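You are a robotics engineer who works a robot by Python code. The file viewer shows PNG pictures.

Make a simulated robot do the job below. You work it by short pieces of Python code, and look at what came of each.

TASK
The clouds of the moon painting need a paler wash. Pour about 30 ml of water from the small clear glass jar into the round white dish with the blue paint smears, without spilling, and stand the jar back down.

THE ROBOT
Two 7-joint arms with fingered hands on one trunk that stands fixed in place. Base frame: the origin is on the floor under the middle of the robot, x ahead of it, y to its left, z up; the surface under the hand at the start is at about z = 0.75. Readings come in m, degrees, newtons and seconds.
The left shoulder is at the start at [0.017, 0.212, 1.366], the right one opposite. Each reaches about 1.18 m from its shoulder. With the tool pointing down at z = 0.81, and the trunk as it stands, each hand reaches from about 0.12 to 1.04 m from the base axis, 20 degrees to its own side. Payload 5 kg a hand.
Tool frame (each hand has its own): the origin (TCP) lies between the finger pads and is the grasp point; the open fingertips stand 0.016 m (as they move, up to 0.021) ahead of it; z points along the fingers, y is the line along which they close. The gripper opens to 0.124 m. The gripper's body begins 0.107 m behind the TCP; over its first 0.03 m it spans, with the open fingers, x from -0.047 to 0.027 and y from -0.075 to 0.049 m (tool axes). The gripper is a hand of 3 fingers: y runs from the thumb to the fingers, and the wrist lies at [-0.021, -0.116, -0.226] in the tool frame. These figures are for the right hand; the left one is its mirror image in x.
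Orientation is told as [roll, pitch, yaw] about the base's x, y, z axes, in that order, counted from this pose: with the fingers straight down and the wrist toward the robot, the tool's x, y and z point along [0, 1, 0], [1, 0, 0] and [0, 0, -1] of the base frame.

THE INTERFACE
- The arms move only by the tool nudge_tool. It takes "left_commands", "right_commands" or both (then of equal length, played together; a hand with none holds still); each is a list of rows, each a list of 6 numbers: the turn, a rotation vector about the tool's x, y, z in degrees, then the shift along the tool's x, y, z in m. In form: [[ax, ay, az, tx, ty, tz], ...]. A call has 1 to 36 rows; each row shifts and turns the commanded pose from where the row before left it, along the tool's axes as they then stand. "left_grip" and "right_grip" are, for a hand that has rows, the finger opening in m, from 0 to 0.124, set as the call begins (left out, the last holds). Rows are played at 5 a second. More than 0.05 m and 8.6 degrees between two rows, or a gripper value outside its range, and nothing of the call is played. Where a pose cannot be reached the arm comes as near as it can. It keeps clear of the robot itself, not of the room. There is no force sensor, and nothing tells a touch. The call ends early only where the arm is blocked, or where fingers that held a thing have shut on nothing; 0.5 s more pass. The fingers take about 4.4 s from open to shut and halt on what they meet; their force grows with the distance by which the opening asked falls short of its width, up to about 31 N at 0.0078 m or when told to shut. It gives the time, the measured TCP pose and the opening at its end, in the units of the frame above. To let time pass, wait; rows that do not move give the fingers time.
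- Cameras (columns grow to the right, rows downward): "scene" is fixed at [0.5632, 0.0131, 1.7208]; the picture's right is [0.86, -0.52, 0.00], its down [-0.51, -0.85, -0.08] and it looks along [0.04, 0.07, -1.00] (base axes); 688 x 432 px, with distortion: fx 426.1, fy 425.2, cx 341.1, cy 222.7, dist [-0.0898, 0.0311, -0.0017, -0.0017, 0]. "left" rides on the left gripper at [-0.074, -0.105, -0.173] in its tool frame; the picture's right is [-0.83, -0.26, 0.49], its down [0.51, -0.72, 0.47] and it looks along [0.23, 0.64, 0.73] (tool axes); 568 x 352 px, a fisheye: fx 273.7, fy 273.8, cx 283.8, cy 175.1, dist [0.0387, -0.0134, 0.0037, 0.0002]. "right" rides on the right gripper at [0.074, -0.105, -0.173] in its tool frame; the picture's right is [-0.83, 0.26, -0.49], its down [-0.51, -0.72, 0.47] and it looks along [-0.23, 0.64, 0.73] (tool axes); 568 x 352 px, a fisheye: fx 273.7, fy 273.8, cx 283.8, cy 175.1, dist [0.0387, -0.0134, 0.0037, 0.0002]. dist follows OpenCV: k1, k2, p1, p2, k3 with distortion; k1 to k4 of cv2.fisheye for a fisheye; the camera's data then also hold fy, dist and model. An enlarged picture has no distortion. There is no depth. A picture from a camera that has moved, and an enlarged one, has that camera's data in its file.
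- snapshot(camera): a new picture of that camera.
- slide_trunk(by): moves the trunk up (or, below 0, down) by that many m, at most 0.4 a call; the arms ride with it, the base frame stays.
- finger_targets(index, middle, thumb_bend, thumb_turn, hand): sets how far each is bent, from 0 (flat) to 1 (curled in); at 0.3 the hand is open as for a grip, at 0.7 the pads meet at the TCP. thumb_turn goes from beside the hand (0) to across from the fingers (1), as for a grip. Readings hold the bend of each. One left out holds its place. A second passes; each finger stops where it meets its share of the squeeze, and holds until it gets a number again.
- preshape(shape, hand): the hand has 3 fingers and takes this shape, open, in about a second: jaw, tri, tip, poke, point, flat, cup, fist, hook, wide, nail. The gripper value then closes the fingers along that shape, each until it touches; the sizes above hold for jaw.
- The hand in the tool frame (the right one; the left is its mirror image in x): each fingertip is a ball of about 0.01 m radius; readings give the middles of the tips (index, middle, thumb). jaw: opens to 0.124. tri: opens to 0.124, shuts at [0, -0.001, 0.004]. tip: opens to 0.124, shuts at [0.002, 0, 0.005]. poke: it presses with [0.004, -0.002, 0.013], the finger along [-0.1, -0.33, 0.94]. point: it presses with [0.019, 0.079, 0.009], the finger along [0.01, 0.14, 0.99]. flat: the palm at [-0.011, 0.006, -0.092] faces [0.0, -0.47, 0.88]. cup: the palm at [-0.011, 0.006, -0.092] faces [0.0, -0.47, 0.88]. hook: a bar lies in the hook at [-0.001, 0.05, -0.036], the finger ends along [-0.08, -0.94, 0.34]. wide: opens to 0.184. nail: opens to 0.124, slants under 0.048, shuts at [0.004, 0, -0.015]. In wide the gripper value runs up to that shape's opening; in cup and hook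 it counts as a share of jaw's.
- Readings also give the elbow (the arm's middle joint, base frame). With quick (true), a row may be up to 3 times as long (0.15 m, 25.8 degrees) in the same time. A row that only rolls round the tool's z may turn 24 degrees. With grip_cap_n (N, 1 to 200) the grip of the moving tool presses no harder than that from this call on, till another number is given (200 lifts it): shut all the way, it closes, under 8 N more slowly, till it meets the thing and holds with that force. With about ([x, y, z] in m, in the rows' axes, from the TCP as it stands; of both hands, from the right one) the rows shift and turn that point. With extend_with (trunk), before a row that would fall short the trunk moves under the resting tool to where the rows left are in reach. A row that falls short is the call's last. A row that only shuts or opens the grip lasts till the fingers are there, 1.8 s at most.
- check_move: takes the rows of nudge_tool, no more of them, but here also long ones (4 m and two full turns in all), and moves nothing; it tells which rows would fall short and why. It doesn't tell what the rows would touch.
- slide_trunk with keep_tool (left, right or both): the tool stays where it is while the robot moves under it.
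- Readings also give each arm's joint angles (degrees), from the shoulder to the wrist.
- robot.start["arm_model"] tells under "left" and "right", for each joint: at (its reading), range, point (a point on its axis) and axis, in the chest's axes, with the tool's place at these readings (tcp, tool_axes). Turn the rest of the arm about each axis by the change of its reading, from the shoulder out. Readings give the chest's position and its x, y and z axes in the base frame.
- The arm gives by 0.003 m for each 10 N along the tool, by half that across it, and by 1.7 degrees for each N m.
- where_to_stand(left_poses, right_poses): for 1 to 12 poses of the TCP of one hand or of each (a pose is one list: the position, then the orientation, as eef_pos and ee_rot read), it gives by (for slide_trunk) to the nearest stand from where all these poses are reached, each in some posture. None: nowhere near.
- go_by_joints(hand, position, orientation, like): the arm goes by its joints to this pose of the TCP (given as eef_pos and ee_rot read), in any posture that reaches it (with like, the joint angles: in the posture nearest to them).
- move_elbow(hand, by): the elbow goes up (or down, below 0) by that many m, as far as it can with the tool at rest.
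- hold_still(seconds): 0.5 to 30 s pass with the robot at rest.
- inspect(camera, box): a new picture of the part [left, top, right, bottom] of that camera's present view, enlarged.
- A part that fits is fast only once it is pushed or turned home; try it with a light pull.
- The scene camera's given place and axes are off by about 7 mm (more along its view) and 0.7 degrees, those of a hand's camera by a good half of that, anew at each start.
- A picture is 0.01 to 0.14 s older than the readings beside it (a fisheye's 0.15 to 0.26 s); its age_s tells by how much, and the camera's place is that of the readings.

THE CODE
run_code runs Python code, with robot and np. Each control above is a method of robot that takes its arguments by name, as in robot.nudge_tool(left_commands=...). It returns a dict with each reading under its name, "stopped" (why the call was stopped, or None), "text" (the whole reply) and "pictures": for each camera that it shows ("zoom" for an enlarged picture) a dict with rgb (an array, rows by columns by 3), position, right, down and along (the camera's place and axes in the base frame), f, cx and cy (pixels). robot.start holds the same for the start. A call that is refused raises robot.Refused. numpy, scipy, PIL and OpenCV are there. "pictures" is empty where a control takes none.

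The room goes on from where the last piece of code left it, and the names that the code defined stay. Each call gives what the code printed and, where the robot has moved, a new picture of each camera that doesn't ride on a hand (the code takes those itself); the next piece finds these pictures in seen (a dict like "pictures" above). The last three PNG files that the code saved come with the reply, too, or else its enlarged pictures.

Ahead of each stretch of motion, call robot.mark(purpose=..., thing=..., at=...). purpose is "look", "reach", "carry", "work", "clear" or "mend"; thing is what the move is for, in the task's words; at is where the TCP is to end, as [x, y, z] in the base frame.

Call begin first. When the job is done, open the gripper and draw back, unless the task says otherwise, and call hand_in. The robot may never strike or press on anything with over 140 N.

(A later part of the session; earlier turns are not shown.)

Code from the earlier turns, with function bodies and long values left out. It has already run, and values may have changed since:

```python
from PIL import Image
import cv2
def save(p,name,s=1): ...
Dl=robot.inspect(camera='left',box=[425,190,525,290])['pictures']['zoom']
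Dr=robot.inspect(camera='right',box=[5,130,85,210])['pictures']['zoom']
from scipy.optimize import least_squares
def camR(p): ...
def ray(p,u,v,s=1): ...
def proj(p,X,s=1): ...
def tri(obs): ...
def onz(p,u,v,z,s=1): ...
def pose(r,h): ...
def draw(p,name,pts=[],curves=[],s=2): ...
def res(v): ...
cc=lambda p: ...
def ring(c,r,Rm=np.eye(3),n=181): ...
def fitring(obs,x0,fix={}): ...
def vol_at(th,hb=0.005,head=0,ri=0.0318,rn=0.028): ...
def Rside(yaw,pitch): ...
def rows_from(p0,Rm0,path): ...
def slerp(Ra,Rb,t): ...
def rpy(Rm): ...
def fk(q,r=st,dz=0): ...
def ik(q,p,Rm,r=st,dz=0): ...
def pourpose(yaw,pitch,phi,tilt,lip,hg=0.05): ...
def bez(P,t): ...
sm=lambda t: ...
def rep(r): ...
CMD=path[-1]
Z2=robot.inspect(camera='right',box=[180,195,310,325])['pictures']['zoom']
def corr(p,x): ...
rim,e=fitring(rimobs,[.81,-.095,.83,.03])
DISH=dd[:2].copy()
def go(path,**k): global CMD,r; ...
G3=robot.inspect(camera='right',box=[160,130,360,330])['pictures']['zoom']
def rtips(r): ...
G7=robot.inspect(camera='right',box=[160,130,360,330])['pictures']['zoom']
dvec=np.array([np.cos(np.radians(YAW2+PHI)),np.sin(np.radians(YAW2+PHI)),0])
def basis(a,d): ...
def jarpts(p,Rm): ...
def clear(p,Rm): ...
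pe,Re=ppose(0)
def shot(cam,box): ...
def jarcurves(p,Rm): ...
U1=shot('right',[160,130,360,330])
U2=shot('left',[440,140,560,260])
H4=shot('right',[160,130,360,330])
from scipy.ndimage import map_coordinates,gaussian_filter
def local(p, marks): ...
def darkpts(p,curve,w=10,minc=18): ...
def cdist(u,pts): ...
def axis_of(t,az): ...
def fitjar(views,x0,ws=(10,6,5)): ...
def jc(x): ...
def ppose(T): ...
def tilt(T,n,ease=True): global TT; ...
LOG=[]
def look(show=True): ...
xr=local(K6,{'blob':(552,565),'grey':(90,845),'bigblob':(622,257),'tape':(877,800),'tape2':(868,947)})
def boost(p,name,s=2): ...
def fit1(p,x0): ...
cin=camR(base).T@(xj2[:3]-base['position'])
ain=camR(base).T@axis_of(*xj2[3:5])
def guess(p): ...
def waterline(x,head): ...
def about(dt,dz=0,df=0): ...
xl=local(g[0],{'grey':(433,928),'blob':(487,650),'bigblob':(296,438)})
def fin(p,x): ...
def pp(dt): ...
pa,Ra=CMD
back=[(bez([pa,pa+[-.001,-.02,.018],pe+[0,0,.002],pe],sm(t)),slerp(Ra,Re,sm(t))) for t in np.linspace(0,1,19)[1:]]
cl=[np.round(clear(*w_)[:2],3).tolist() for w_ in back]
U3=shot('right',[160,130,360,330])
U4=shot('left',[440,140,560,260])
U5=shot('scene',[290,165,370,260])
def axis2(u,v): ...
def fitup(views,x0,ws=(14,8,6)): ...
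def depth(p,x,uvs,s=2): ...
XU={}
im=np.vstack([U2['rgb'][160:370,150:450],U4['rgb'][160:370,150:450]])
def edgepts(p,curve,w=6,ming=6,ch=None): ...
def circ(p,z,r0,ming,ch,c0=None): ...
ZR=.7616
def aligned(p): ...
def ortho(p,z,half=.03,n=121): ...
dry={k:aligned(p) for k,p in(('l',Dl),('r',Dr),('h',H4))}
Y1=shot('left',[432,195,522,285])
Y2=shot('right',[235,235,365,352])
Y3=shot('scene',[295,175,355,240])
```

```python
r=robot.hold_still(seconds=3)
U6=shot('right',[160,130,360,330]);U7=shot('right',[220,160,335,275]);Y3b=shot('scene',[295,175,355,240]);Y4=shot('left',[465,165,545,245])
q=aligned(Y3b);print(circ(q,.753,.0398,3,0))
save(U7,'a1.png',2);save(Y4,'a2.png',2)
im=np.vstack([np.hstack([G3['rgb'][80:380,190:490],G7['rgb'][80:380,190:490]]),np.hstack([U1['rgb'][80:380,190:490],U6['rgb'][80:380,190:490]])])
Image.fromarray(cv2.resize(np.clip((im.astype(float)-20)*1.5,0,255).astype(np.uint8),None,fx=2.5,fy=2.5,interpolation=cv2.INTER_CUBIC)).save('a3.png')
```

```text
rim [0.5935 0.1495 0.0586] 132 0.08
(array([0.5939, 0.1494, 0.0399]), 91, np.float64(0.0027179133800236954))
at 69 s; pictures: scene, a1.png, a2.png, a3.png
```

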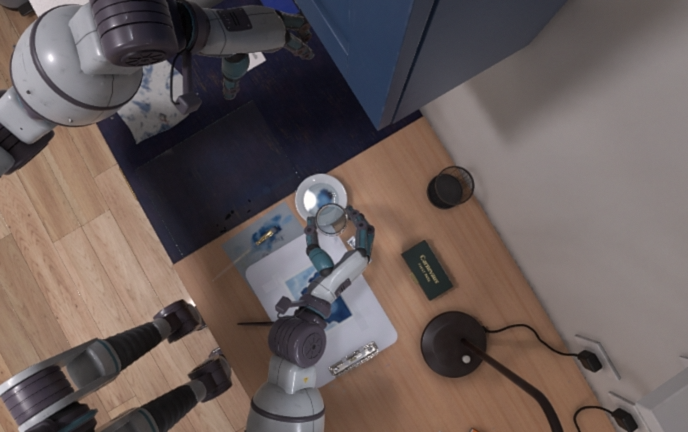

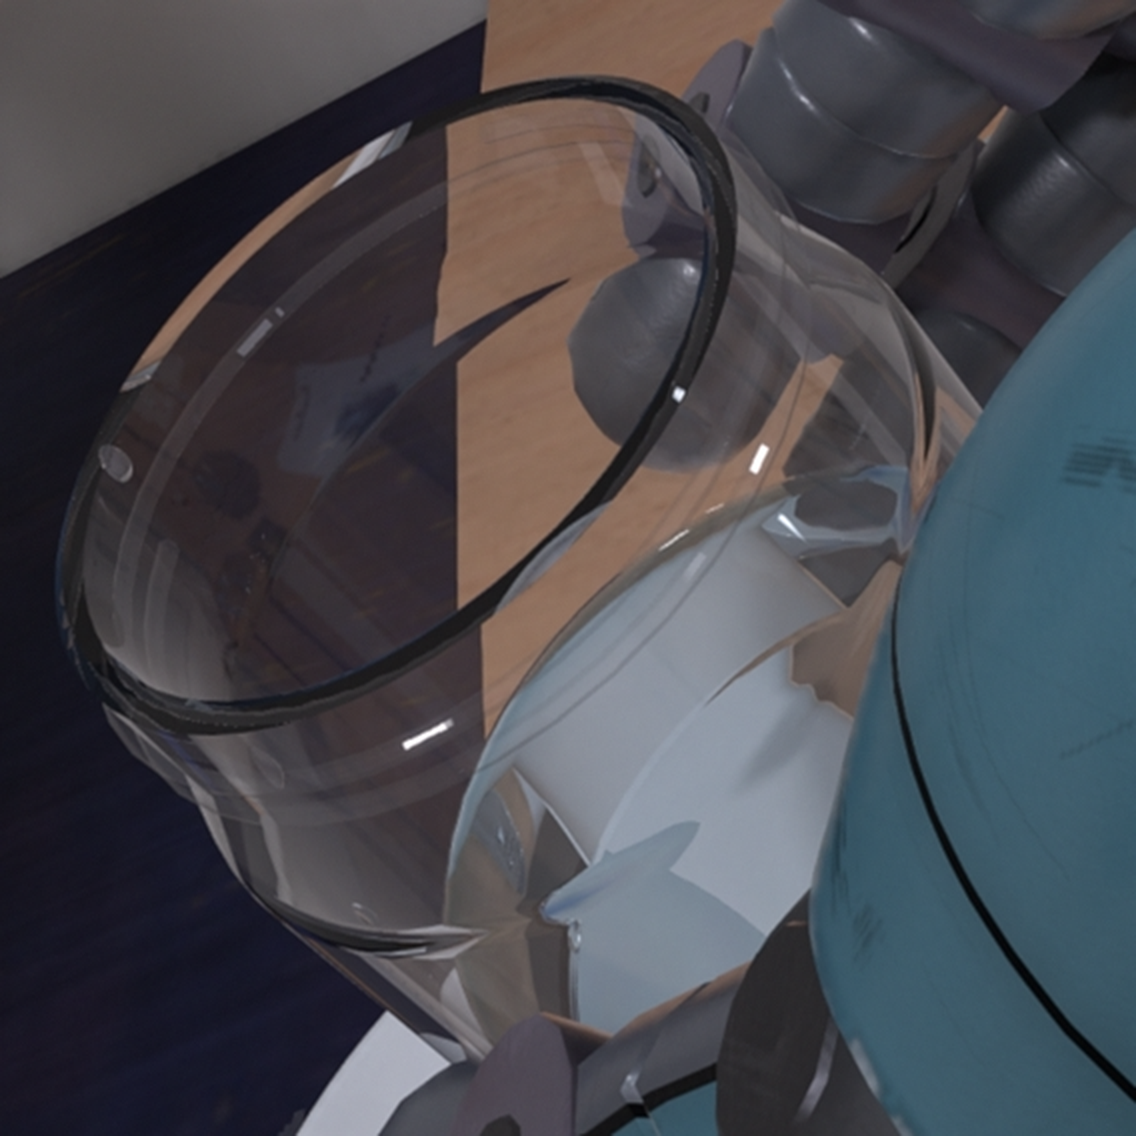

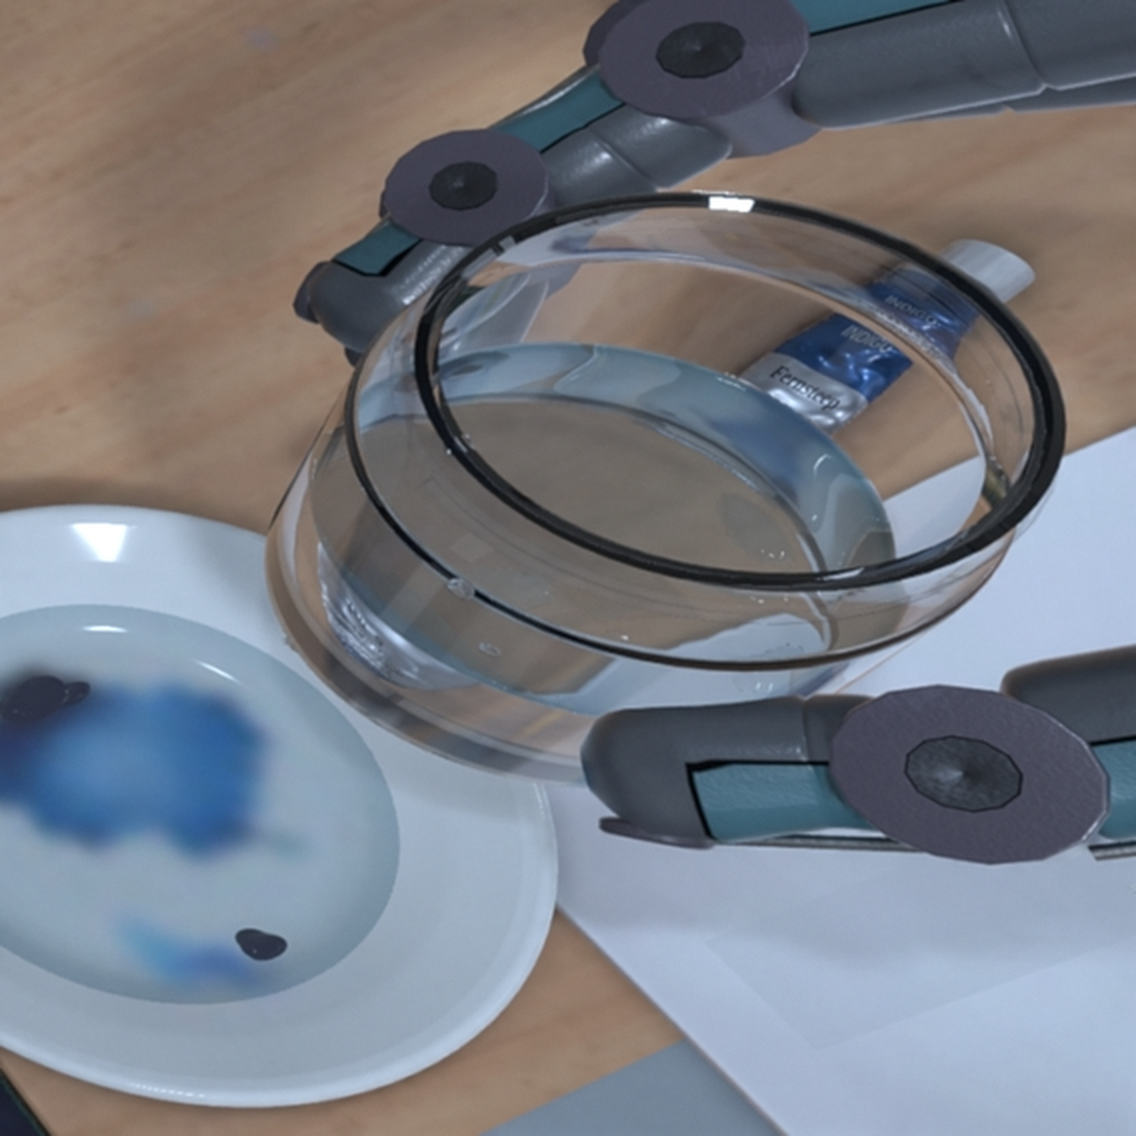

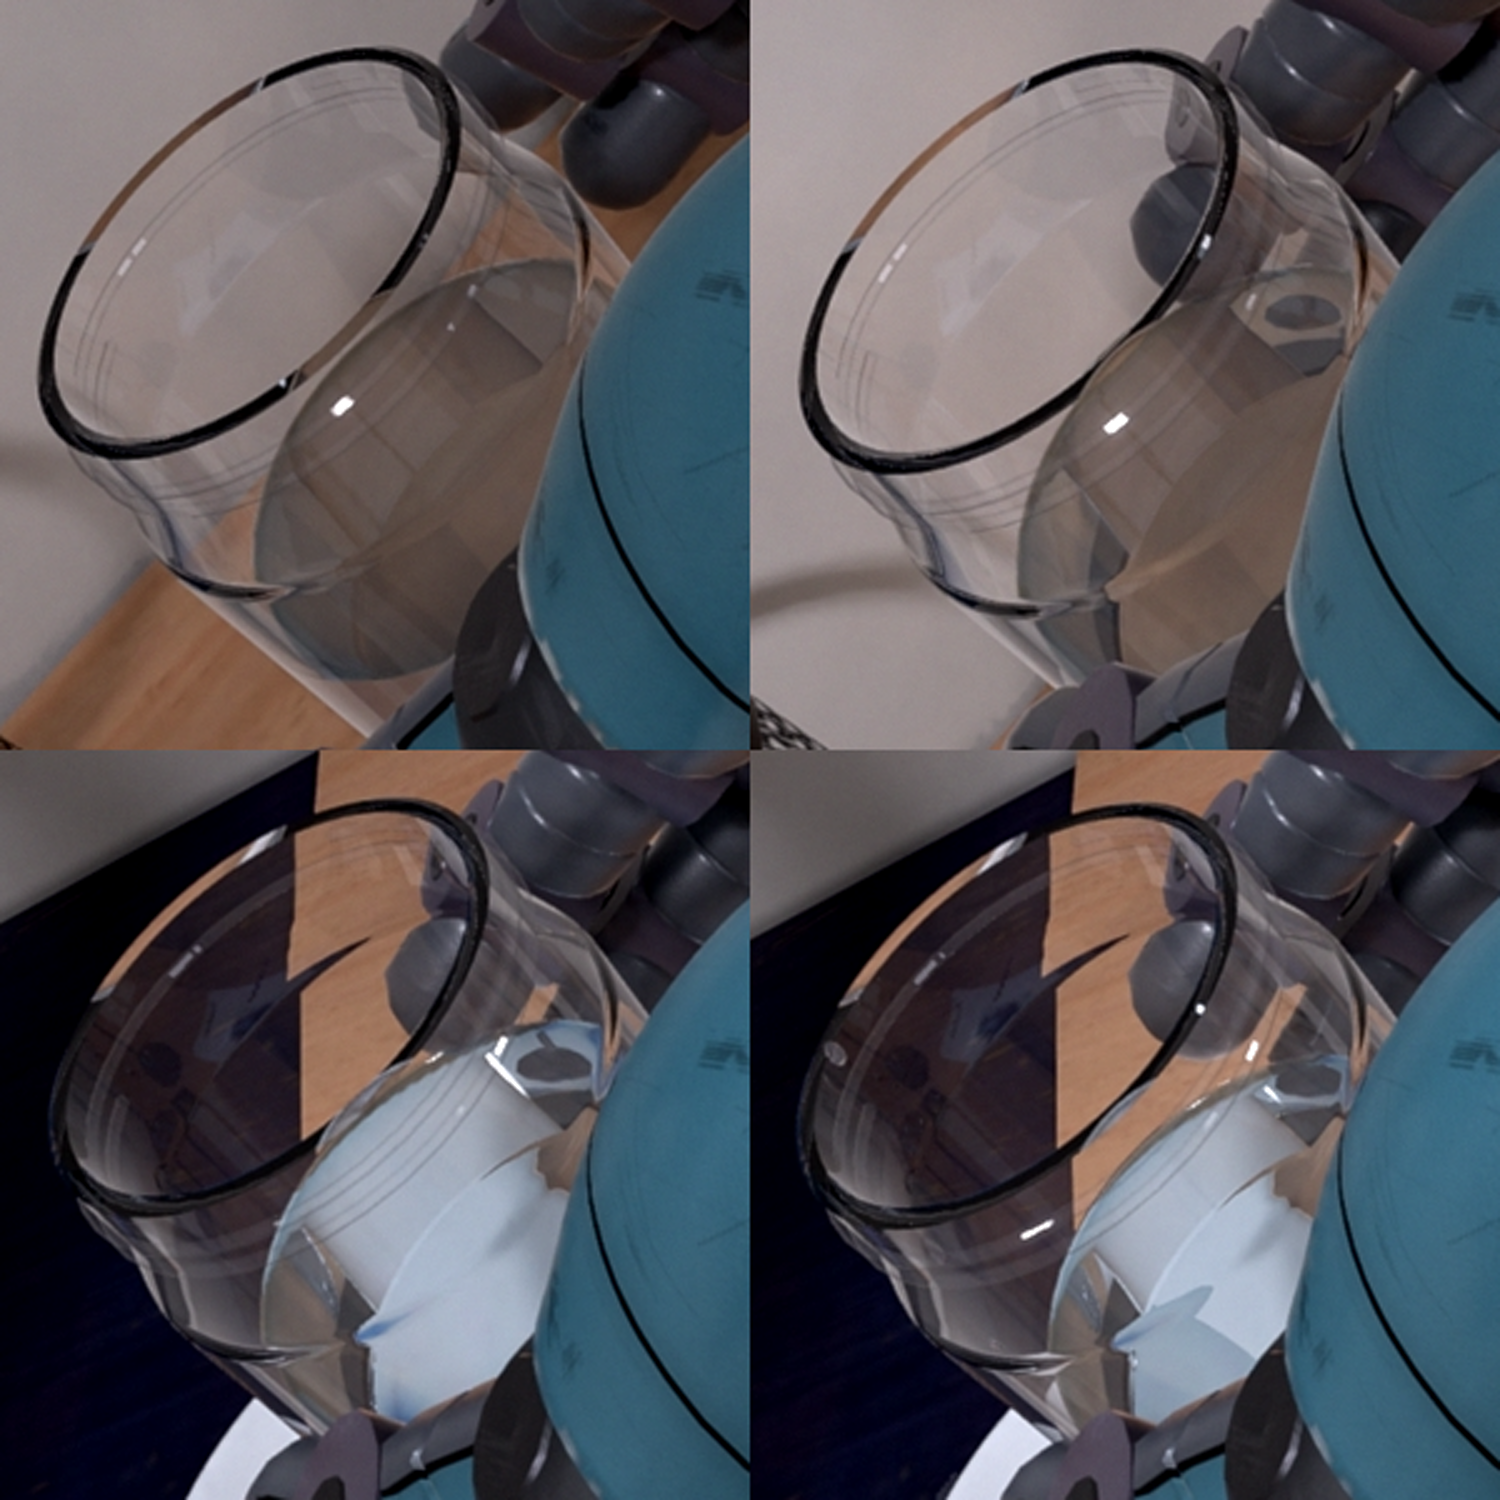

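```python
def fitman(p,pts,s,x0):
    rc=lambda x:ring(x[:3],.0288,basis(axis2(*x[3:5]),dvec),361)
    so=least_squares(lambda x:cdist(proj(p,rc(x),s),np.array(pts,float)),x0,x_scale=[.001]*3+[.02,.02]);print('man',so.x[:3],np.degrees(so.x[3:]),np.std(so.fun).round(2));return so.x
def unwrap(p,x,rr=.0311,near=False):
    a=axis2(*x[3:5]); B=basis(a,(x[:3]-p['position'])*(-1 if near else 1)); an=np.radians(np.linspace(-70,70,560)); hs=np.linspace(.035,.065,301)
    A_,H_=np.meshgrid(an,hs); X=x[:3]+rr*(np.cos(A_)[...,None]*B[:,0]+np.sin(A_)[...,None]*B[:,1])
    X=X-a*((X[...,2]-(x[2]-H_))/a[2])[...,None]
    u=proj(p,X.reshape(-1,3)).reshape(301,560,2).astype(np.float32); im=cv2.remap(p['rgb'],u[...,0],u[...,1],cv2.INTER_CUBIC)
    im=np.clip((im.astype(float)-40)*1.8,0,255).astype(np.uint8)
    for h in range(40,65,5):
        y=(h-35)*10; im[y,::6]=(0,255,0); cv2.putText(im,str(h),(2,y-2),0,.45,(255,255,0),1)
    return im
ims=[]
for p_ in(G3,G7):
    p=cc(p_); a=camR(p)@ain; x=fitup([p],np.r_[p['position']+camR(p)@cin,a[:2]/a[2]],(16,10,6,6)); ims.append(unwrap(p,x))
p=cc(Z2);x=fitup([p],np.r_[rim[:3],0,0]);ims+= [unwrap(p,x),unwrap(p,x,near=True)]
p=cc(U7);a=camR(p)@ain
xa=fitman(p,[(368,155),(250,252),(140,378),(72,560),(82,650),(200,716),(400,662),(550,553),(679,394),(720,220),(680,118),(590,88),(480,105)],2,np.r_[p['position']+camR(p)@cin,0,0]); ims.append(unwrap(p,xa))
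draw(p,'a2.png',[],[ring(xa[:3],.0288,basis(axis2(*xa[3:5]),dvec))])
ims.append(unwrap(cc(U6),xa))
Image.fromarray(np.vstack([np.hstack(ims[i:i+2]) for i in(0,2,4)])).save('a1.png')
```

```text
[353] 0.25 [ 0.8098 -0.0907  0.8364] [-0.289   0.0087]
[305] 0.25 [ 0.8001 -0.0872  0.8859] [-0.8812 -0.3609]
[279] 0.25 [ 0.8069 -0.0909  0.835 ] [ 0.0116 -0.0824]
man [0.5888 0.0909 0.8897] [-0.9073 -1.0411] 2.29
at 69 s; pictures: a2.png, a1.png
```

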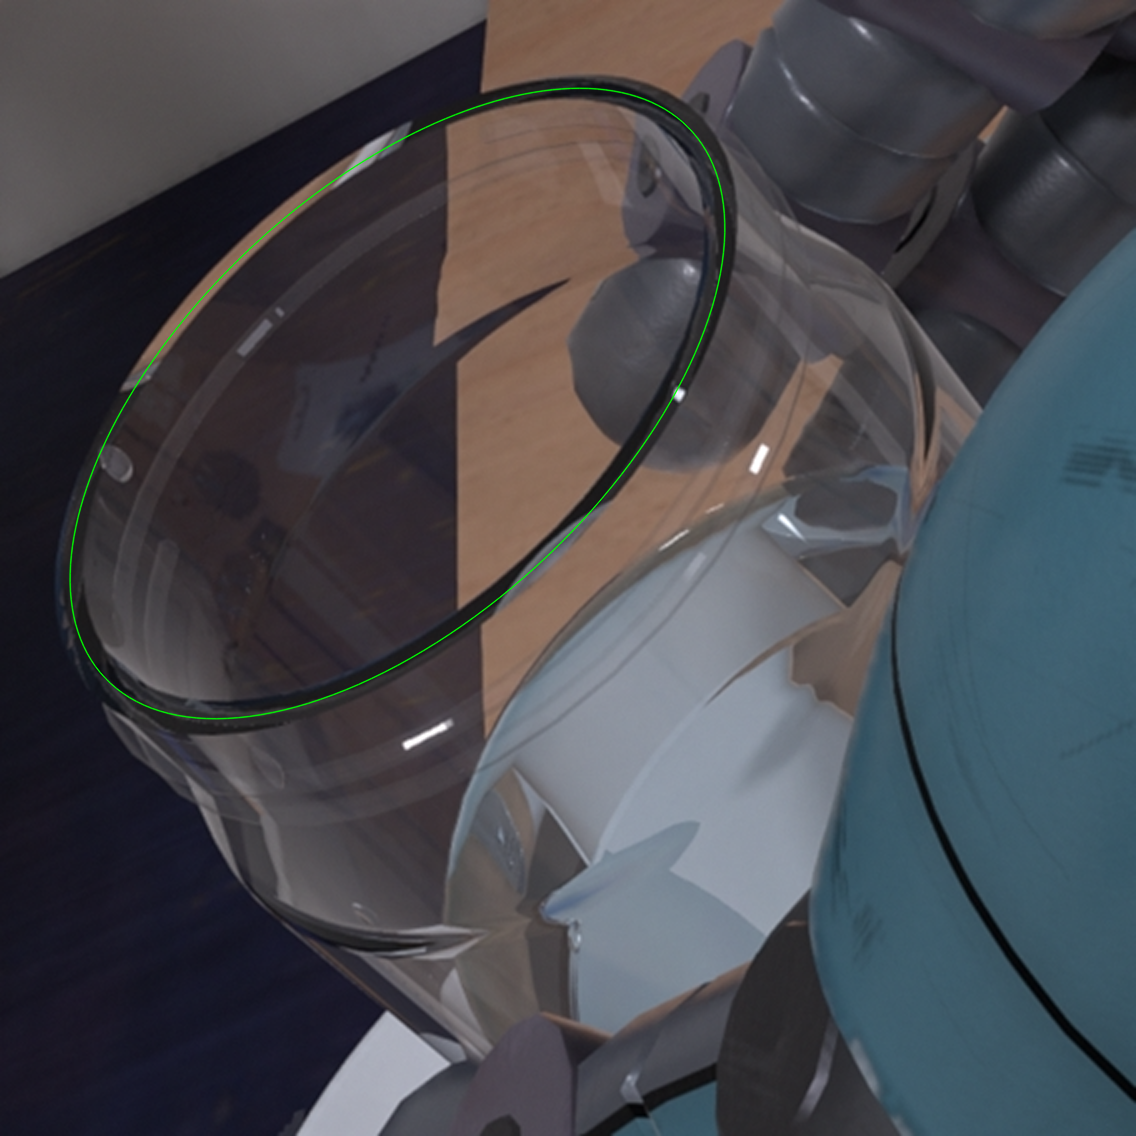

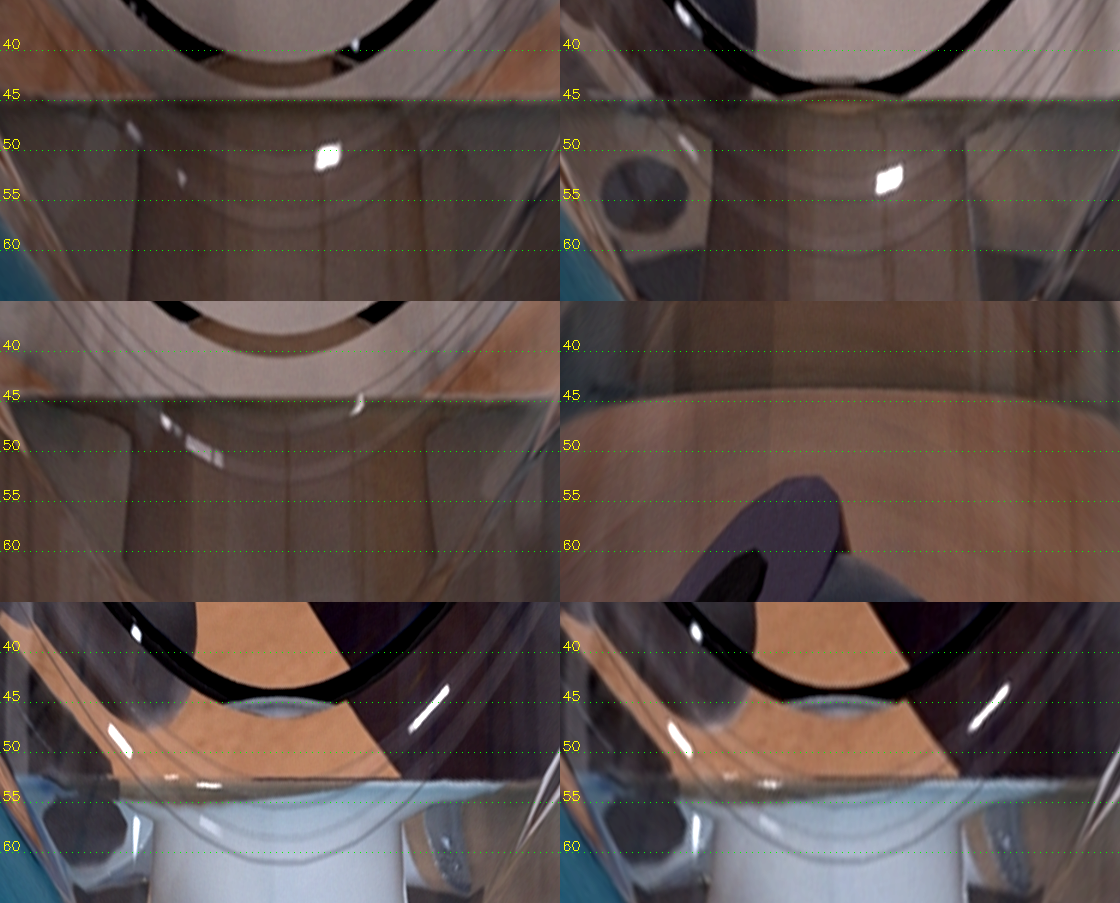

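```python
def poolr(p):
    q=cc(p); x,n,e=circ(q,ZR,.0588,-8,2); q['position']=q['position']+np.r_[DISH-x[:2],0]
    rr=.040
    for w in(12,5,3):
        z=.7529+(rr-.0399)*.72; c_=ring(np.r_[DISH,z],rr)[40:105]
        P=np.array([onz(q,*uv,z)[:2] for uv in edgepts(q,c_,w,3,0)]); rr=np.median(np.hypot(*(P-DISH).T))
    return round(rr*1000,2),len(P)
print([(round(T,1),poolr(gg[0])) for T,gg in LOG[4:]],poolr(Y1))
robot.mark(purpose='work',thing='pour water from the jar into the round white dish',at=list(map(float,pp(5.5)[0])))
pb,Rb=pp(2.0)
fw=[(bez([pe,pe+[0,0,.002],pb+[-.001,-.02,.018],pb],sm(t)),slerp(Re,Rb,sm(t))) for t in np.linspace(0,1,27)[1:]]
go(fw+[pp(a_) for a_ in np.linspace(2,3.2,11)[1:]]); DT=3.2; TT=60.4+DT
def status():
    g=look(); p=corr(cc(g[1]),xr); x0=guess(p); x,n_,e=fit1(p,x0); print('rigid',x0[3].round(2),'fit',x[3:5].round(2),(x[:3]-x0[:3])*1000,'pool',poolr(g[0])); return g,x
g,x=status()
```

```text
[(58.7, (np.float64(39.3), 65)), (44.4, (np.float64(37.78), 65)), (44.4, (np.float64(37.75), 65)), (61.2, (np.float64(39.69), 62)), (63.2, (np.float64(40.44), 65)), (63.2, (np.float64(40.68), 65)), (64.2, (np.float64(40.94), 65))] (np.float64(39.6), 65)
{'stopped': None, 'time': 76.8, 'left_eef_pos': [0.6174, 0.3403, 1.0455], 'left_ee_rot': [-0.1, 0.0, 0.1], 'right_eef_pos': [0.5934, 0.1171, 0.824], 'right_ee_rot': [2.4, -11.8, -11.2], 'right_finger_gap': 0.0548, 'right_shape': 'jaw', 'right_bend': [0.55, 0.54, 0.5, 1.0], 'right_fingertips': [[0.0092, 0.0333, 0.0045], [-0.0154, 0.0351, 0.005], [-0.0001, -0.045, 0.0039]], 'right_joint angles': [44.3, 14.6, -71.7, 102.3, -11.2, -90.3, 81.9], 'right_elbow': [0.2894, -0.299, 0.9825], "right joints allow a turn about the tool's z of": [80.0, -280.0], 'chest position': [-0.0031, -0.0001, 1.37]}
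cmd [0.5941 0.1197 0.8211] [  2.0987 -11.614  -10.8815]
rigid 62.45 fit [62.09 85.34] [-0.7326 -0.3585  0.4672] pool (np.float64(39.56), 65)
at 77 s; pictures: scene, a1.png, a2.png, a3.png
```

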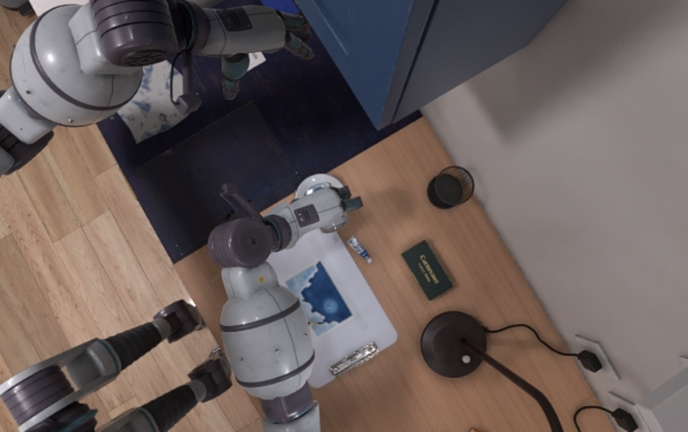

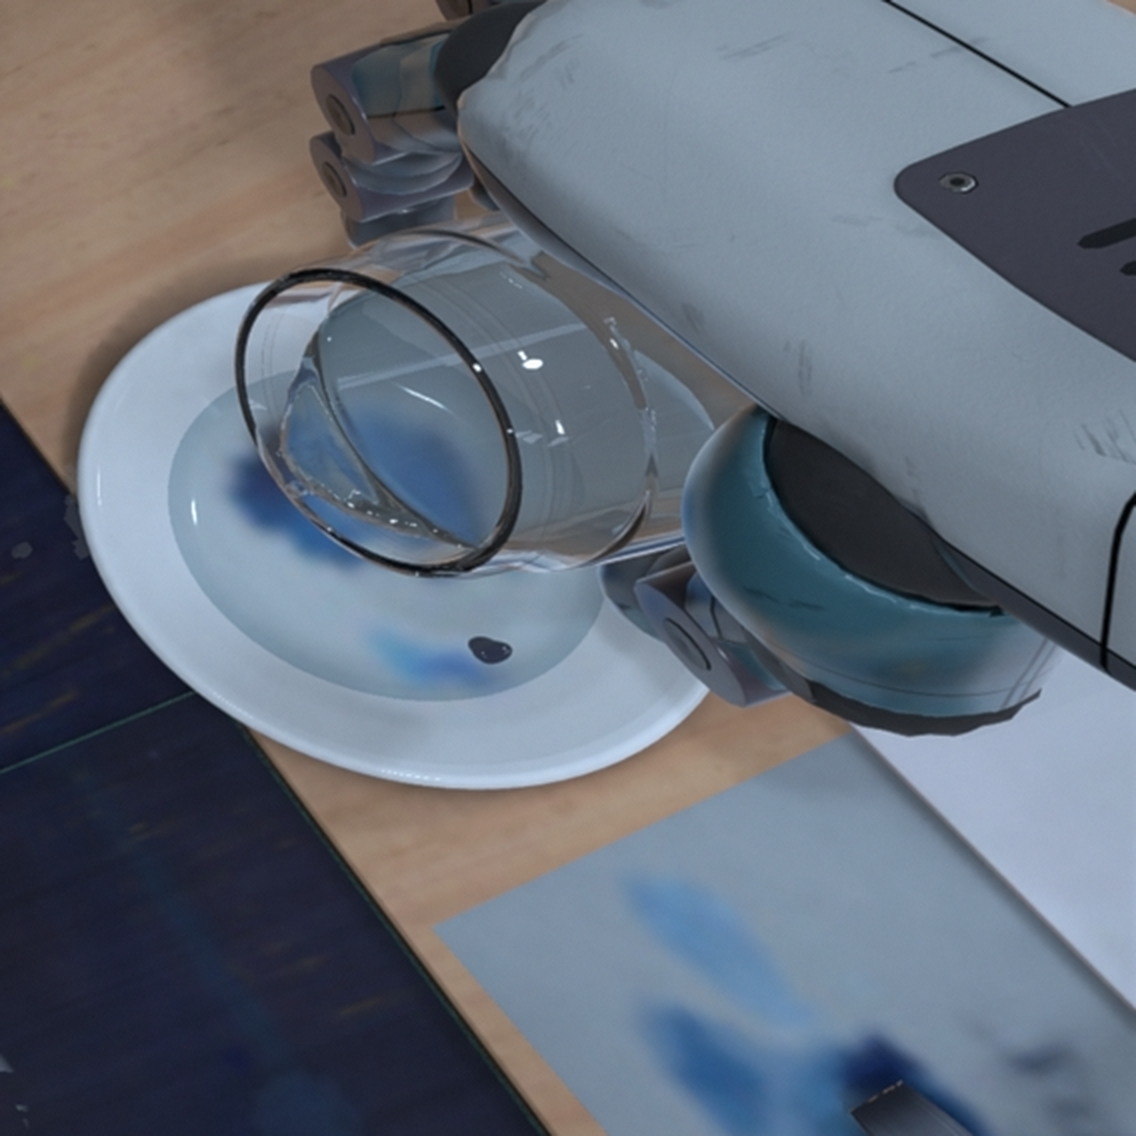

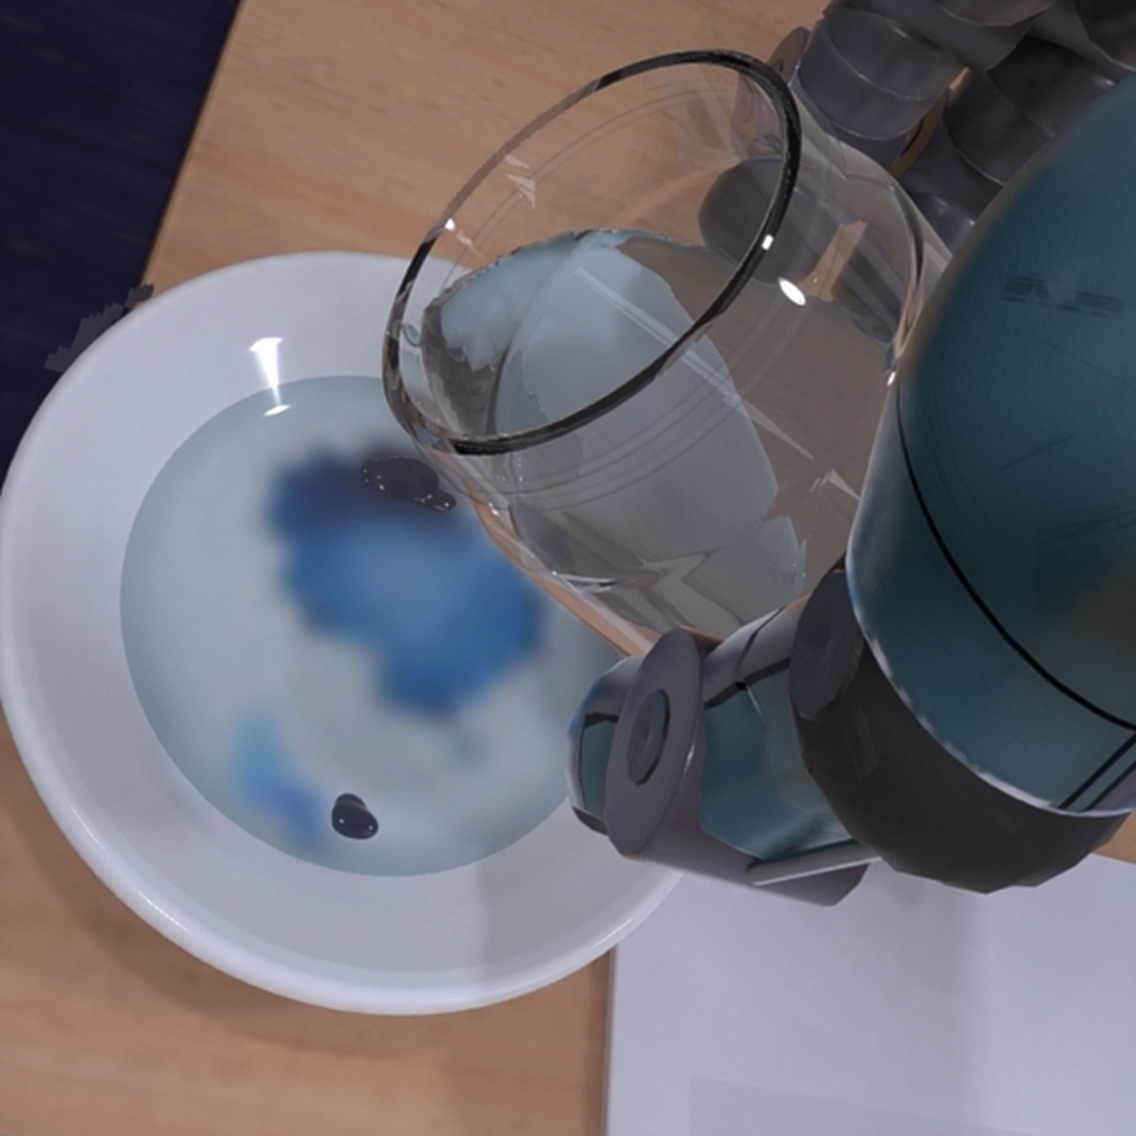

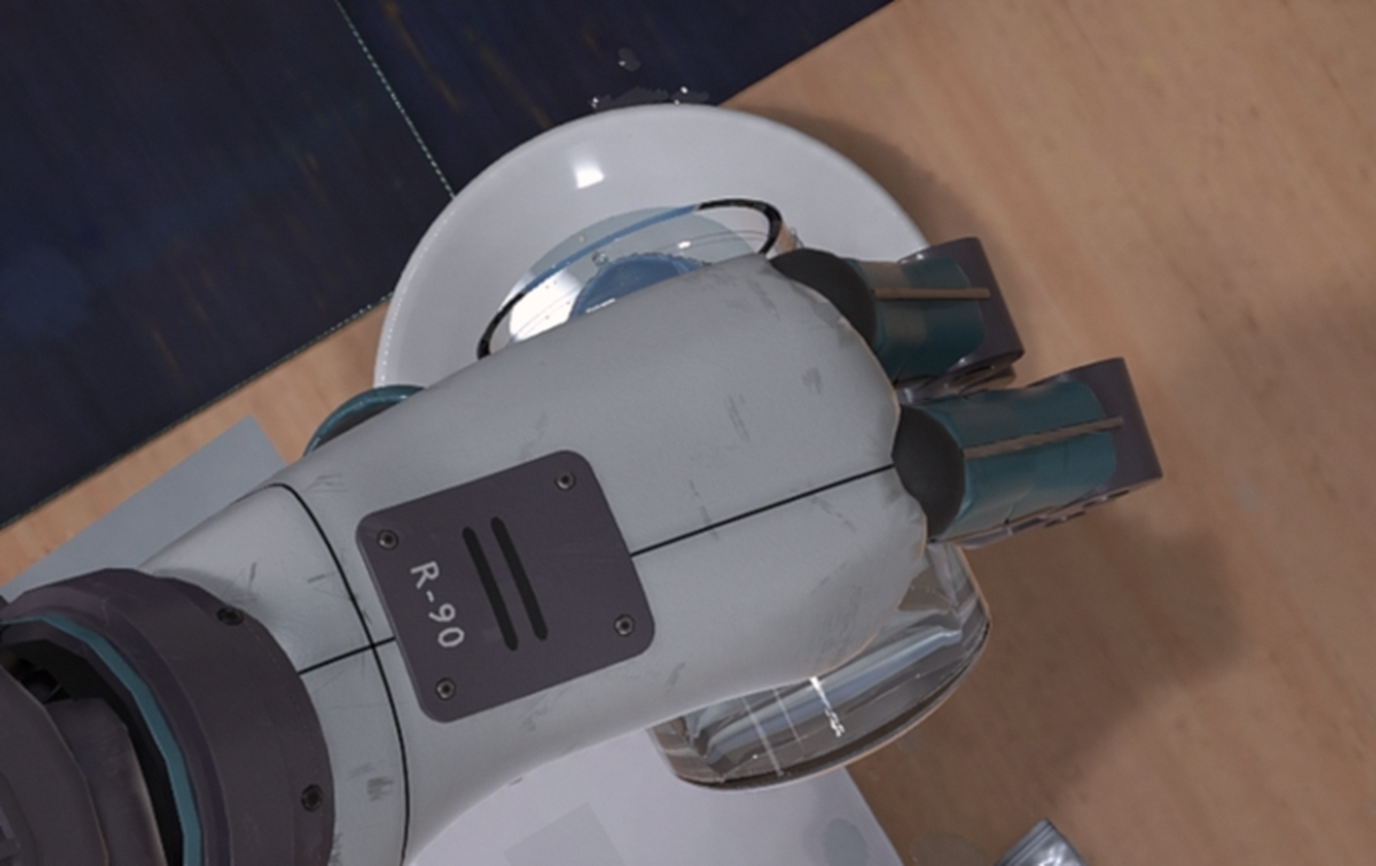

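```python
go([pp(a_) for a_ in np.linspace(DT,DT+1.5,29)[1:]]); DT+=1.5; TT=60.4+DT
g,x=status()
```

```text
{'stopped': None, 'time': 83.1, 'left_eef_pos': [0.6174, 0.3404, 1.0454], 'left_ee_rot': [-0.1, 0.1, 0.1], 'right_eef_pos': [0.5931, 0.1192, 0.823], 'right_ee_rot': [0.7, -12.2, -10.8], 'right_finger_gap': 0.0548, 'right_shape': 'jaw', 'right_bend': [0.55, 0.54, 0.5, 1.0], 'right_fingertips': [[0.0092, 0.0333, 0.0045], [-0.0154, 0.0351, 0.005], [-0.0001, -0.045, 0.0039]], 'right_joint angles': [45.0, 14.0, -72.6, 101.7, -11.5, -91.7, 81.4], 'right_elbow': [0.2959, -0.2948, 0.9821], "right joints allow a turn about the tool's z of": [80.0, -270.0], 'chest position': [-0.0028, 0.0, 1.3697]}
cmd [0.5942 0.1208 0.8206] [  0.5745 -11.7636 -10.5727]
rigid 64.12 fit [64.07 85.29] [-1.0651 -0.2062  0.827 ] pool (np.float64(39.23), 61)
at 83 s; pictures: scene, a1.png, a2.png, a3.png
```

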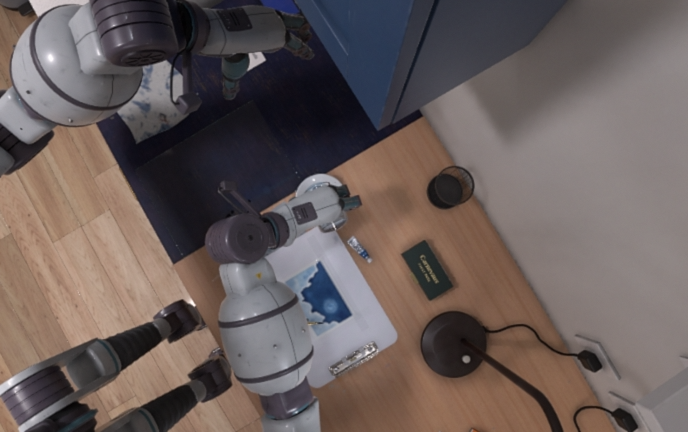

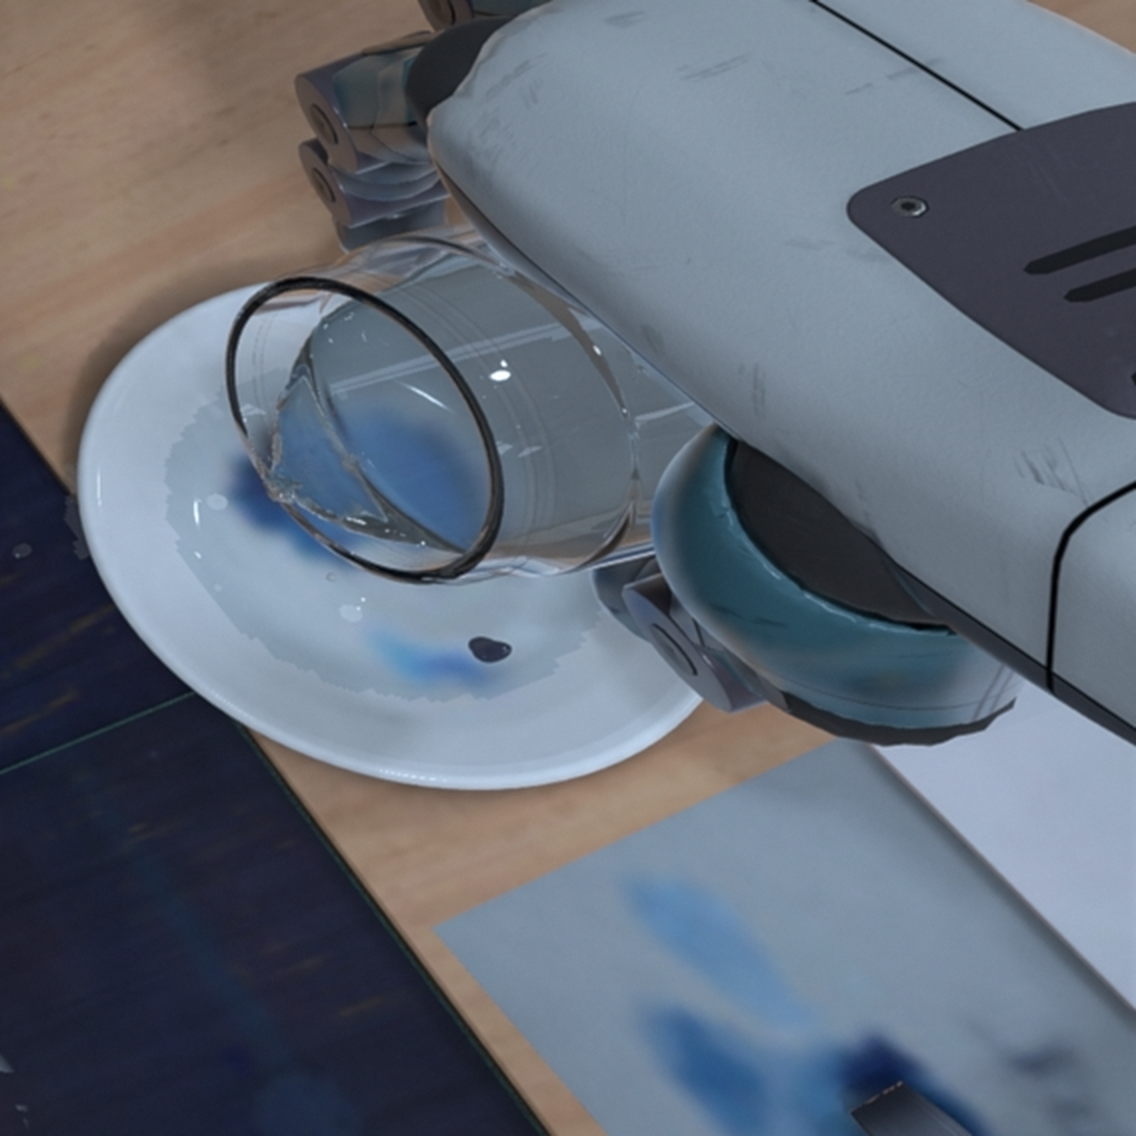

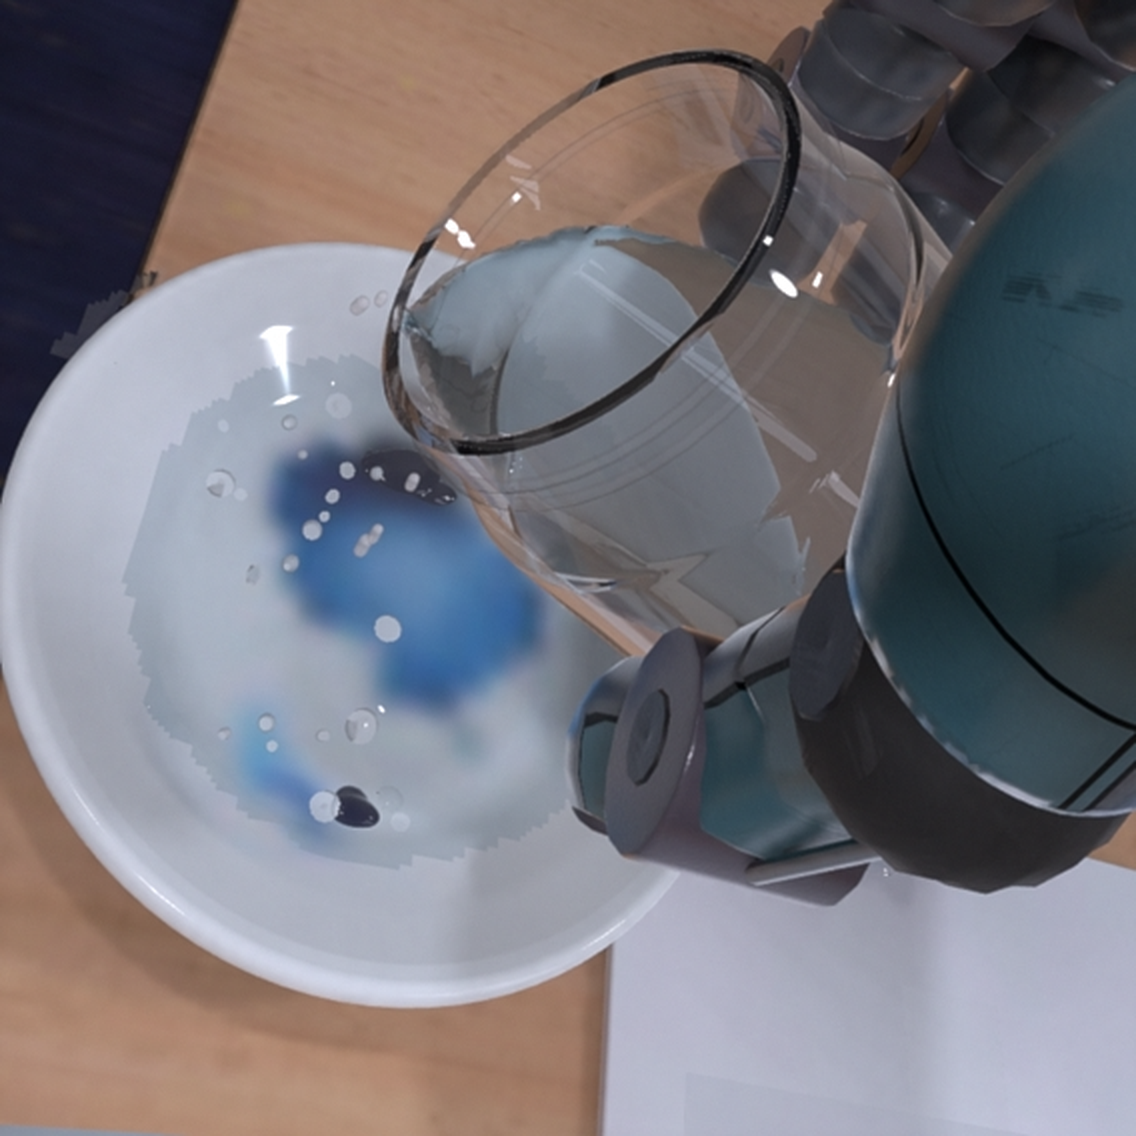

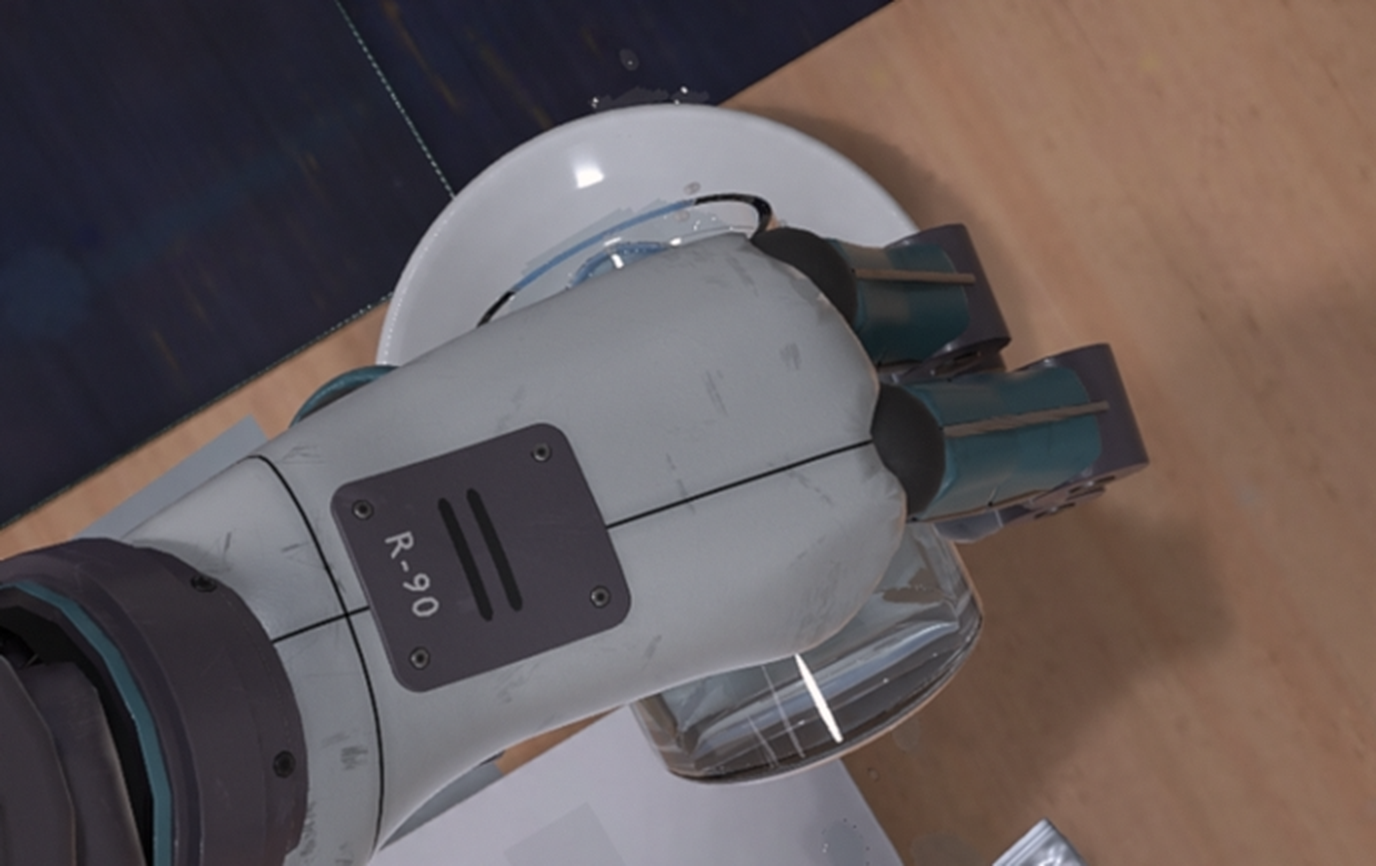

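```python
def pp(dt): return about(dt,np.interp(dt,[-14.3,0],[.003,0]),np.interp(dt,[-14.3,0,4,4.7,6],[0,-.0015,-.0035,-.0035,-.005]))
go([pp(a_) for a_ in list(np.linspace(DT,DT+.55,13)[1:])+[DT+.55]*12]); DT+=.55; TT=60.4+DT
g,x=status()
```

```text
{'stopped': None, 'time': 88.8, 'left_eef_pos': [0.6174, 0.3403, 1.0455], 'left_ee_rot': [-0.1, 0.0, 0.1], 'right_eef_pos': [0.5941, 0.1199, 0.8221], 'right_ee_rot': [0.8, -12.2, -10.8], 'right_finger_gap': 0.0548, 'right_shape': 'jaw', 'right_bend': [0.55, 0.54, 0.5, 1.0], 'right_fingertips': [[0.0092, 0.0333, 0.0045], [-0.0154, 0.0351, 0.005], [-0.0001, -0.045, 0.0039]], 'right_joint angles': [45.0, 14.0, -72.5, 101.6, -11.5, -91.6, 81.3], 'right_elbow': [0.2959, -0.2948, 0.9821], "right joints allow a turn about the tool's z of": [80.0, -270.0], 'chest position': [-0.0028, -0.0002, 1.3697]}
cmd [0.5942 0.1206 0.8204] [  0.0153 -11.8165 -10.4584]
rigid 64.05 fit [63.69 85.43] [-0.6725 -0.368   0.4045] pool (np.float64(40.61), 65)
at 89 s; pictures: scene, a1.png, a2.png, a3.png
```

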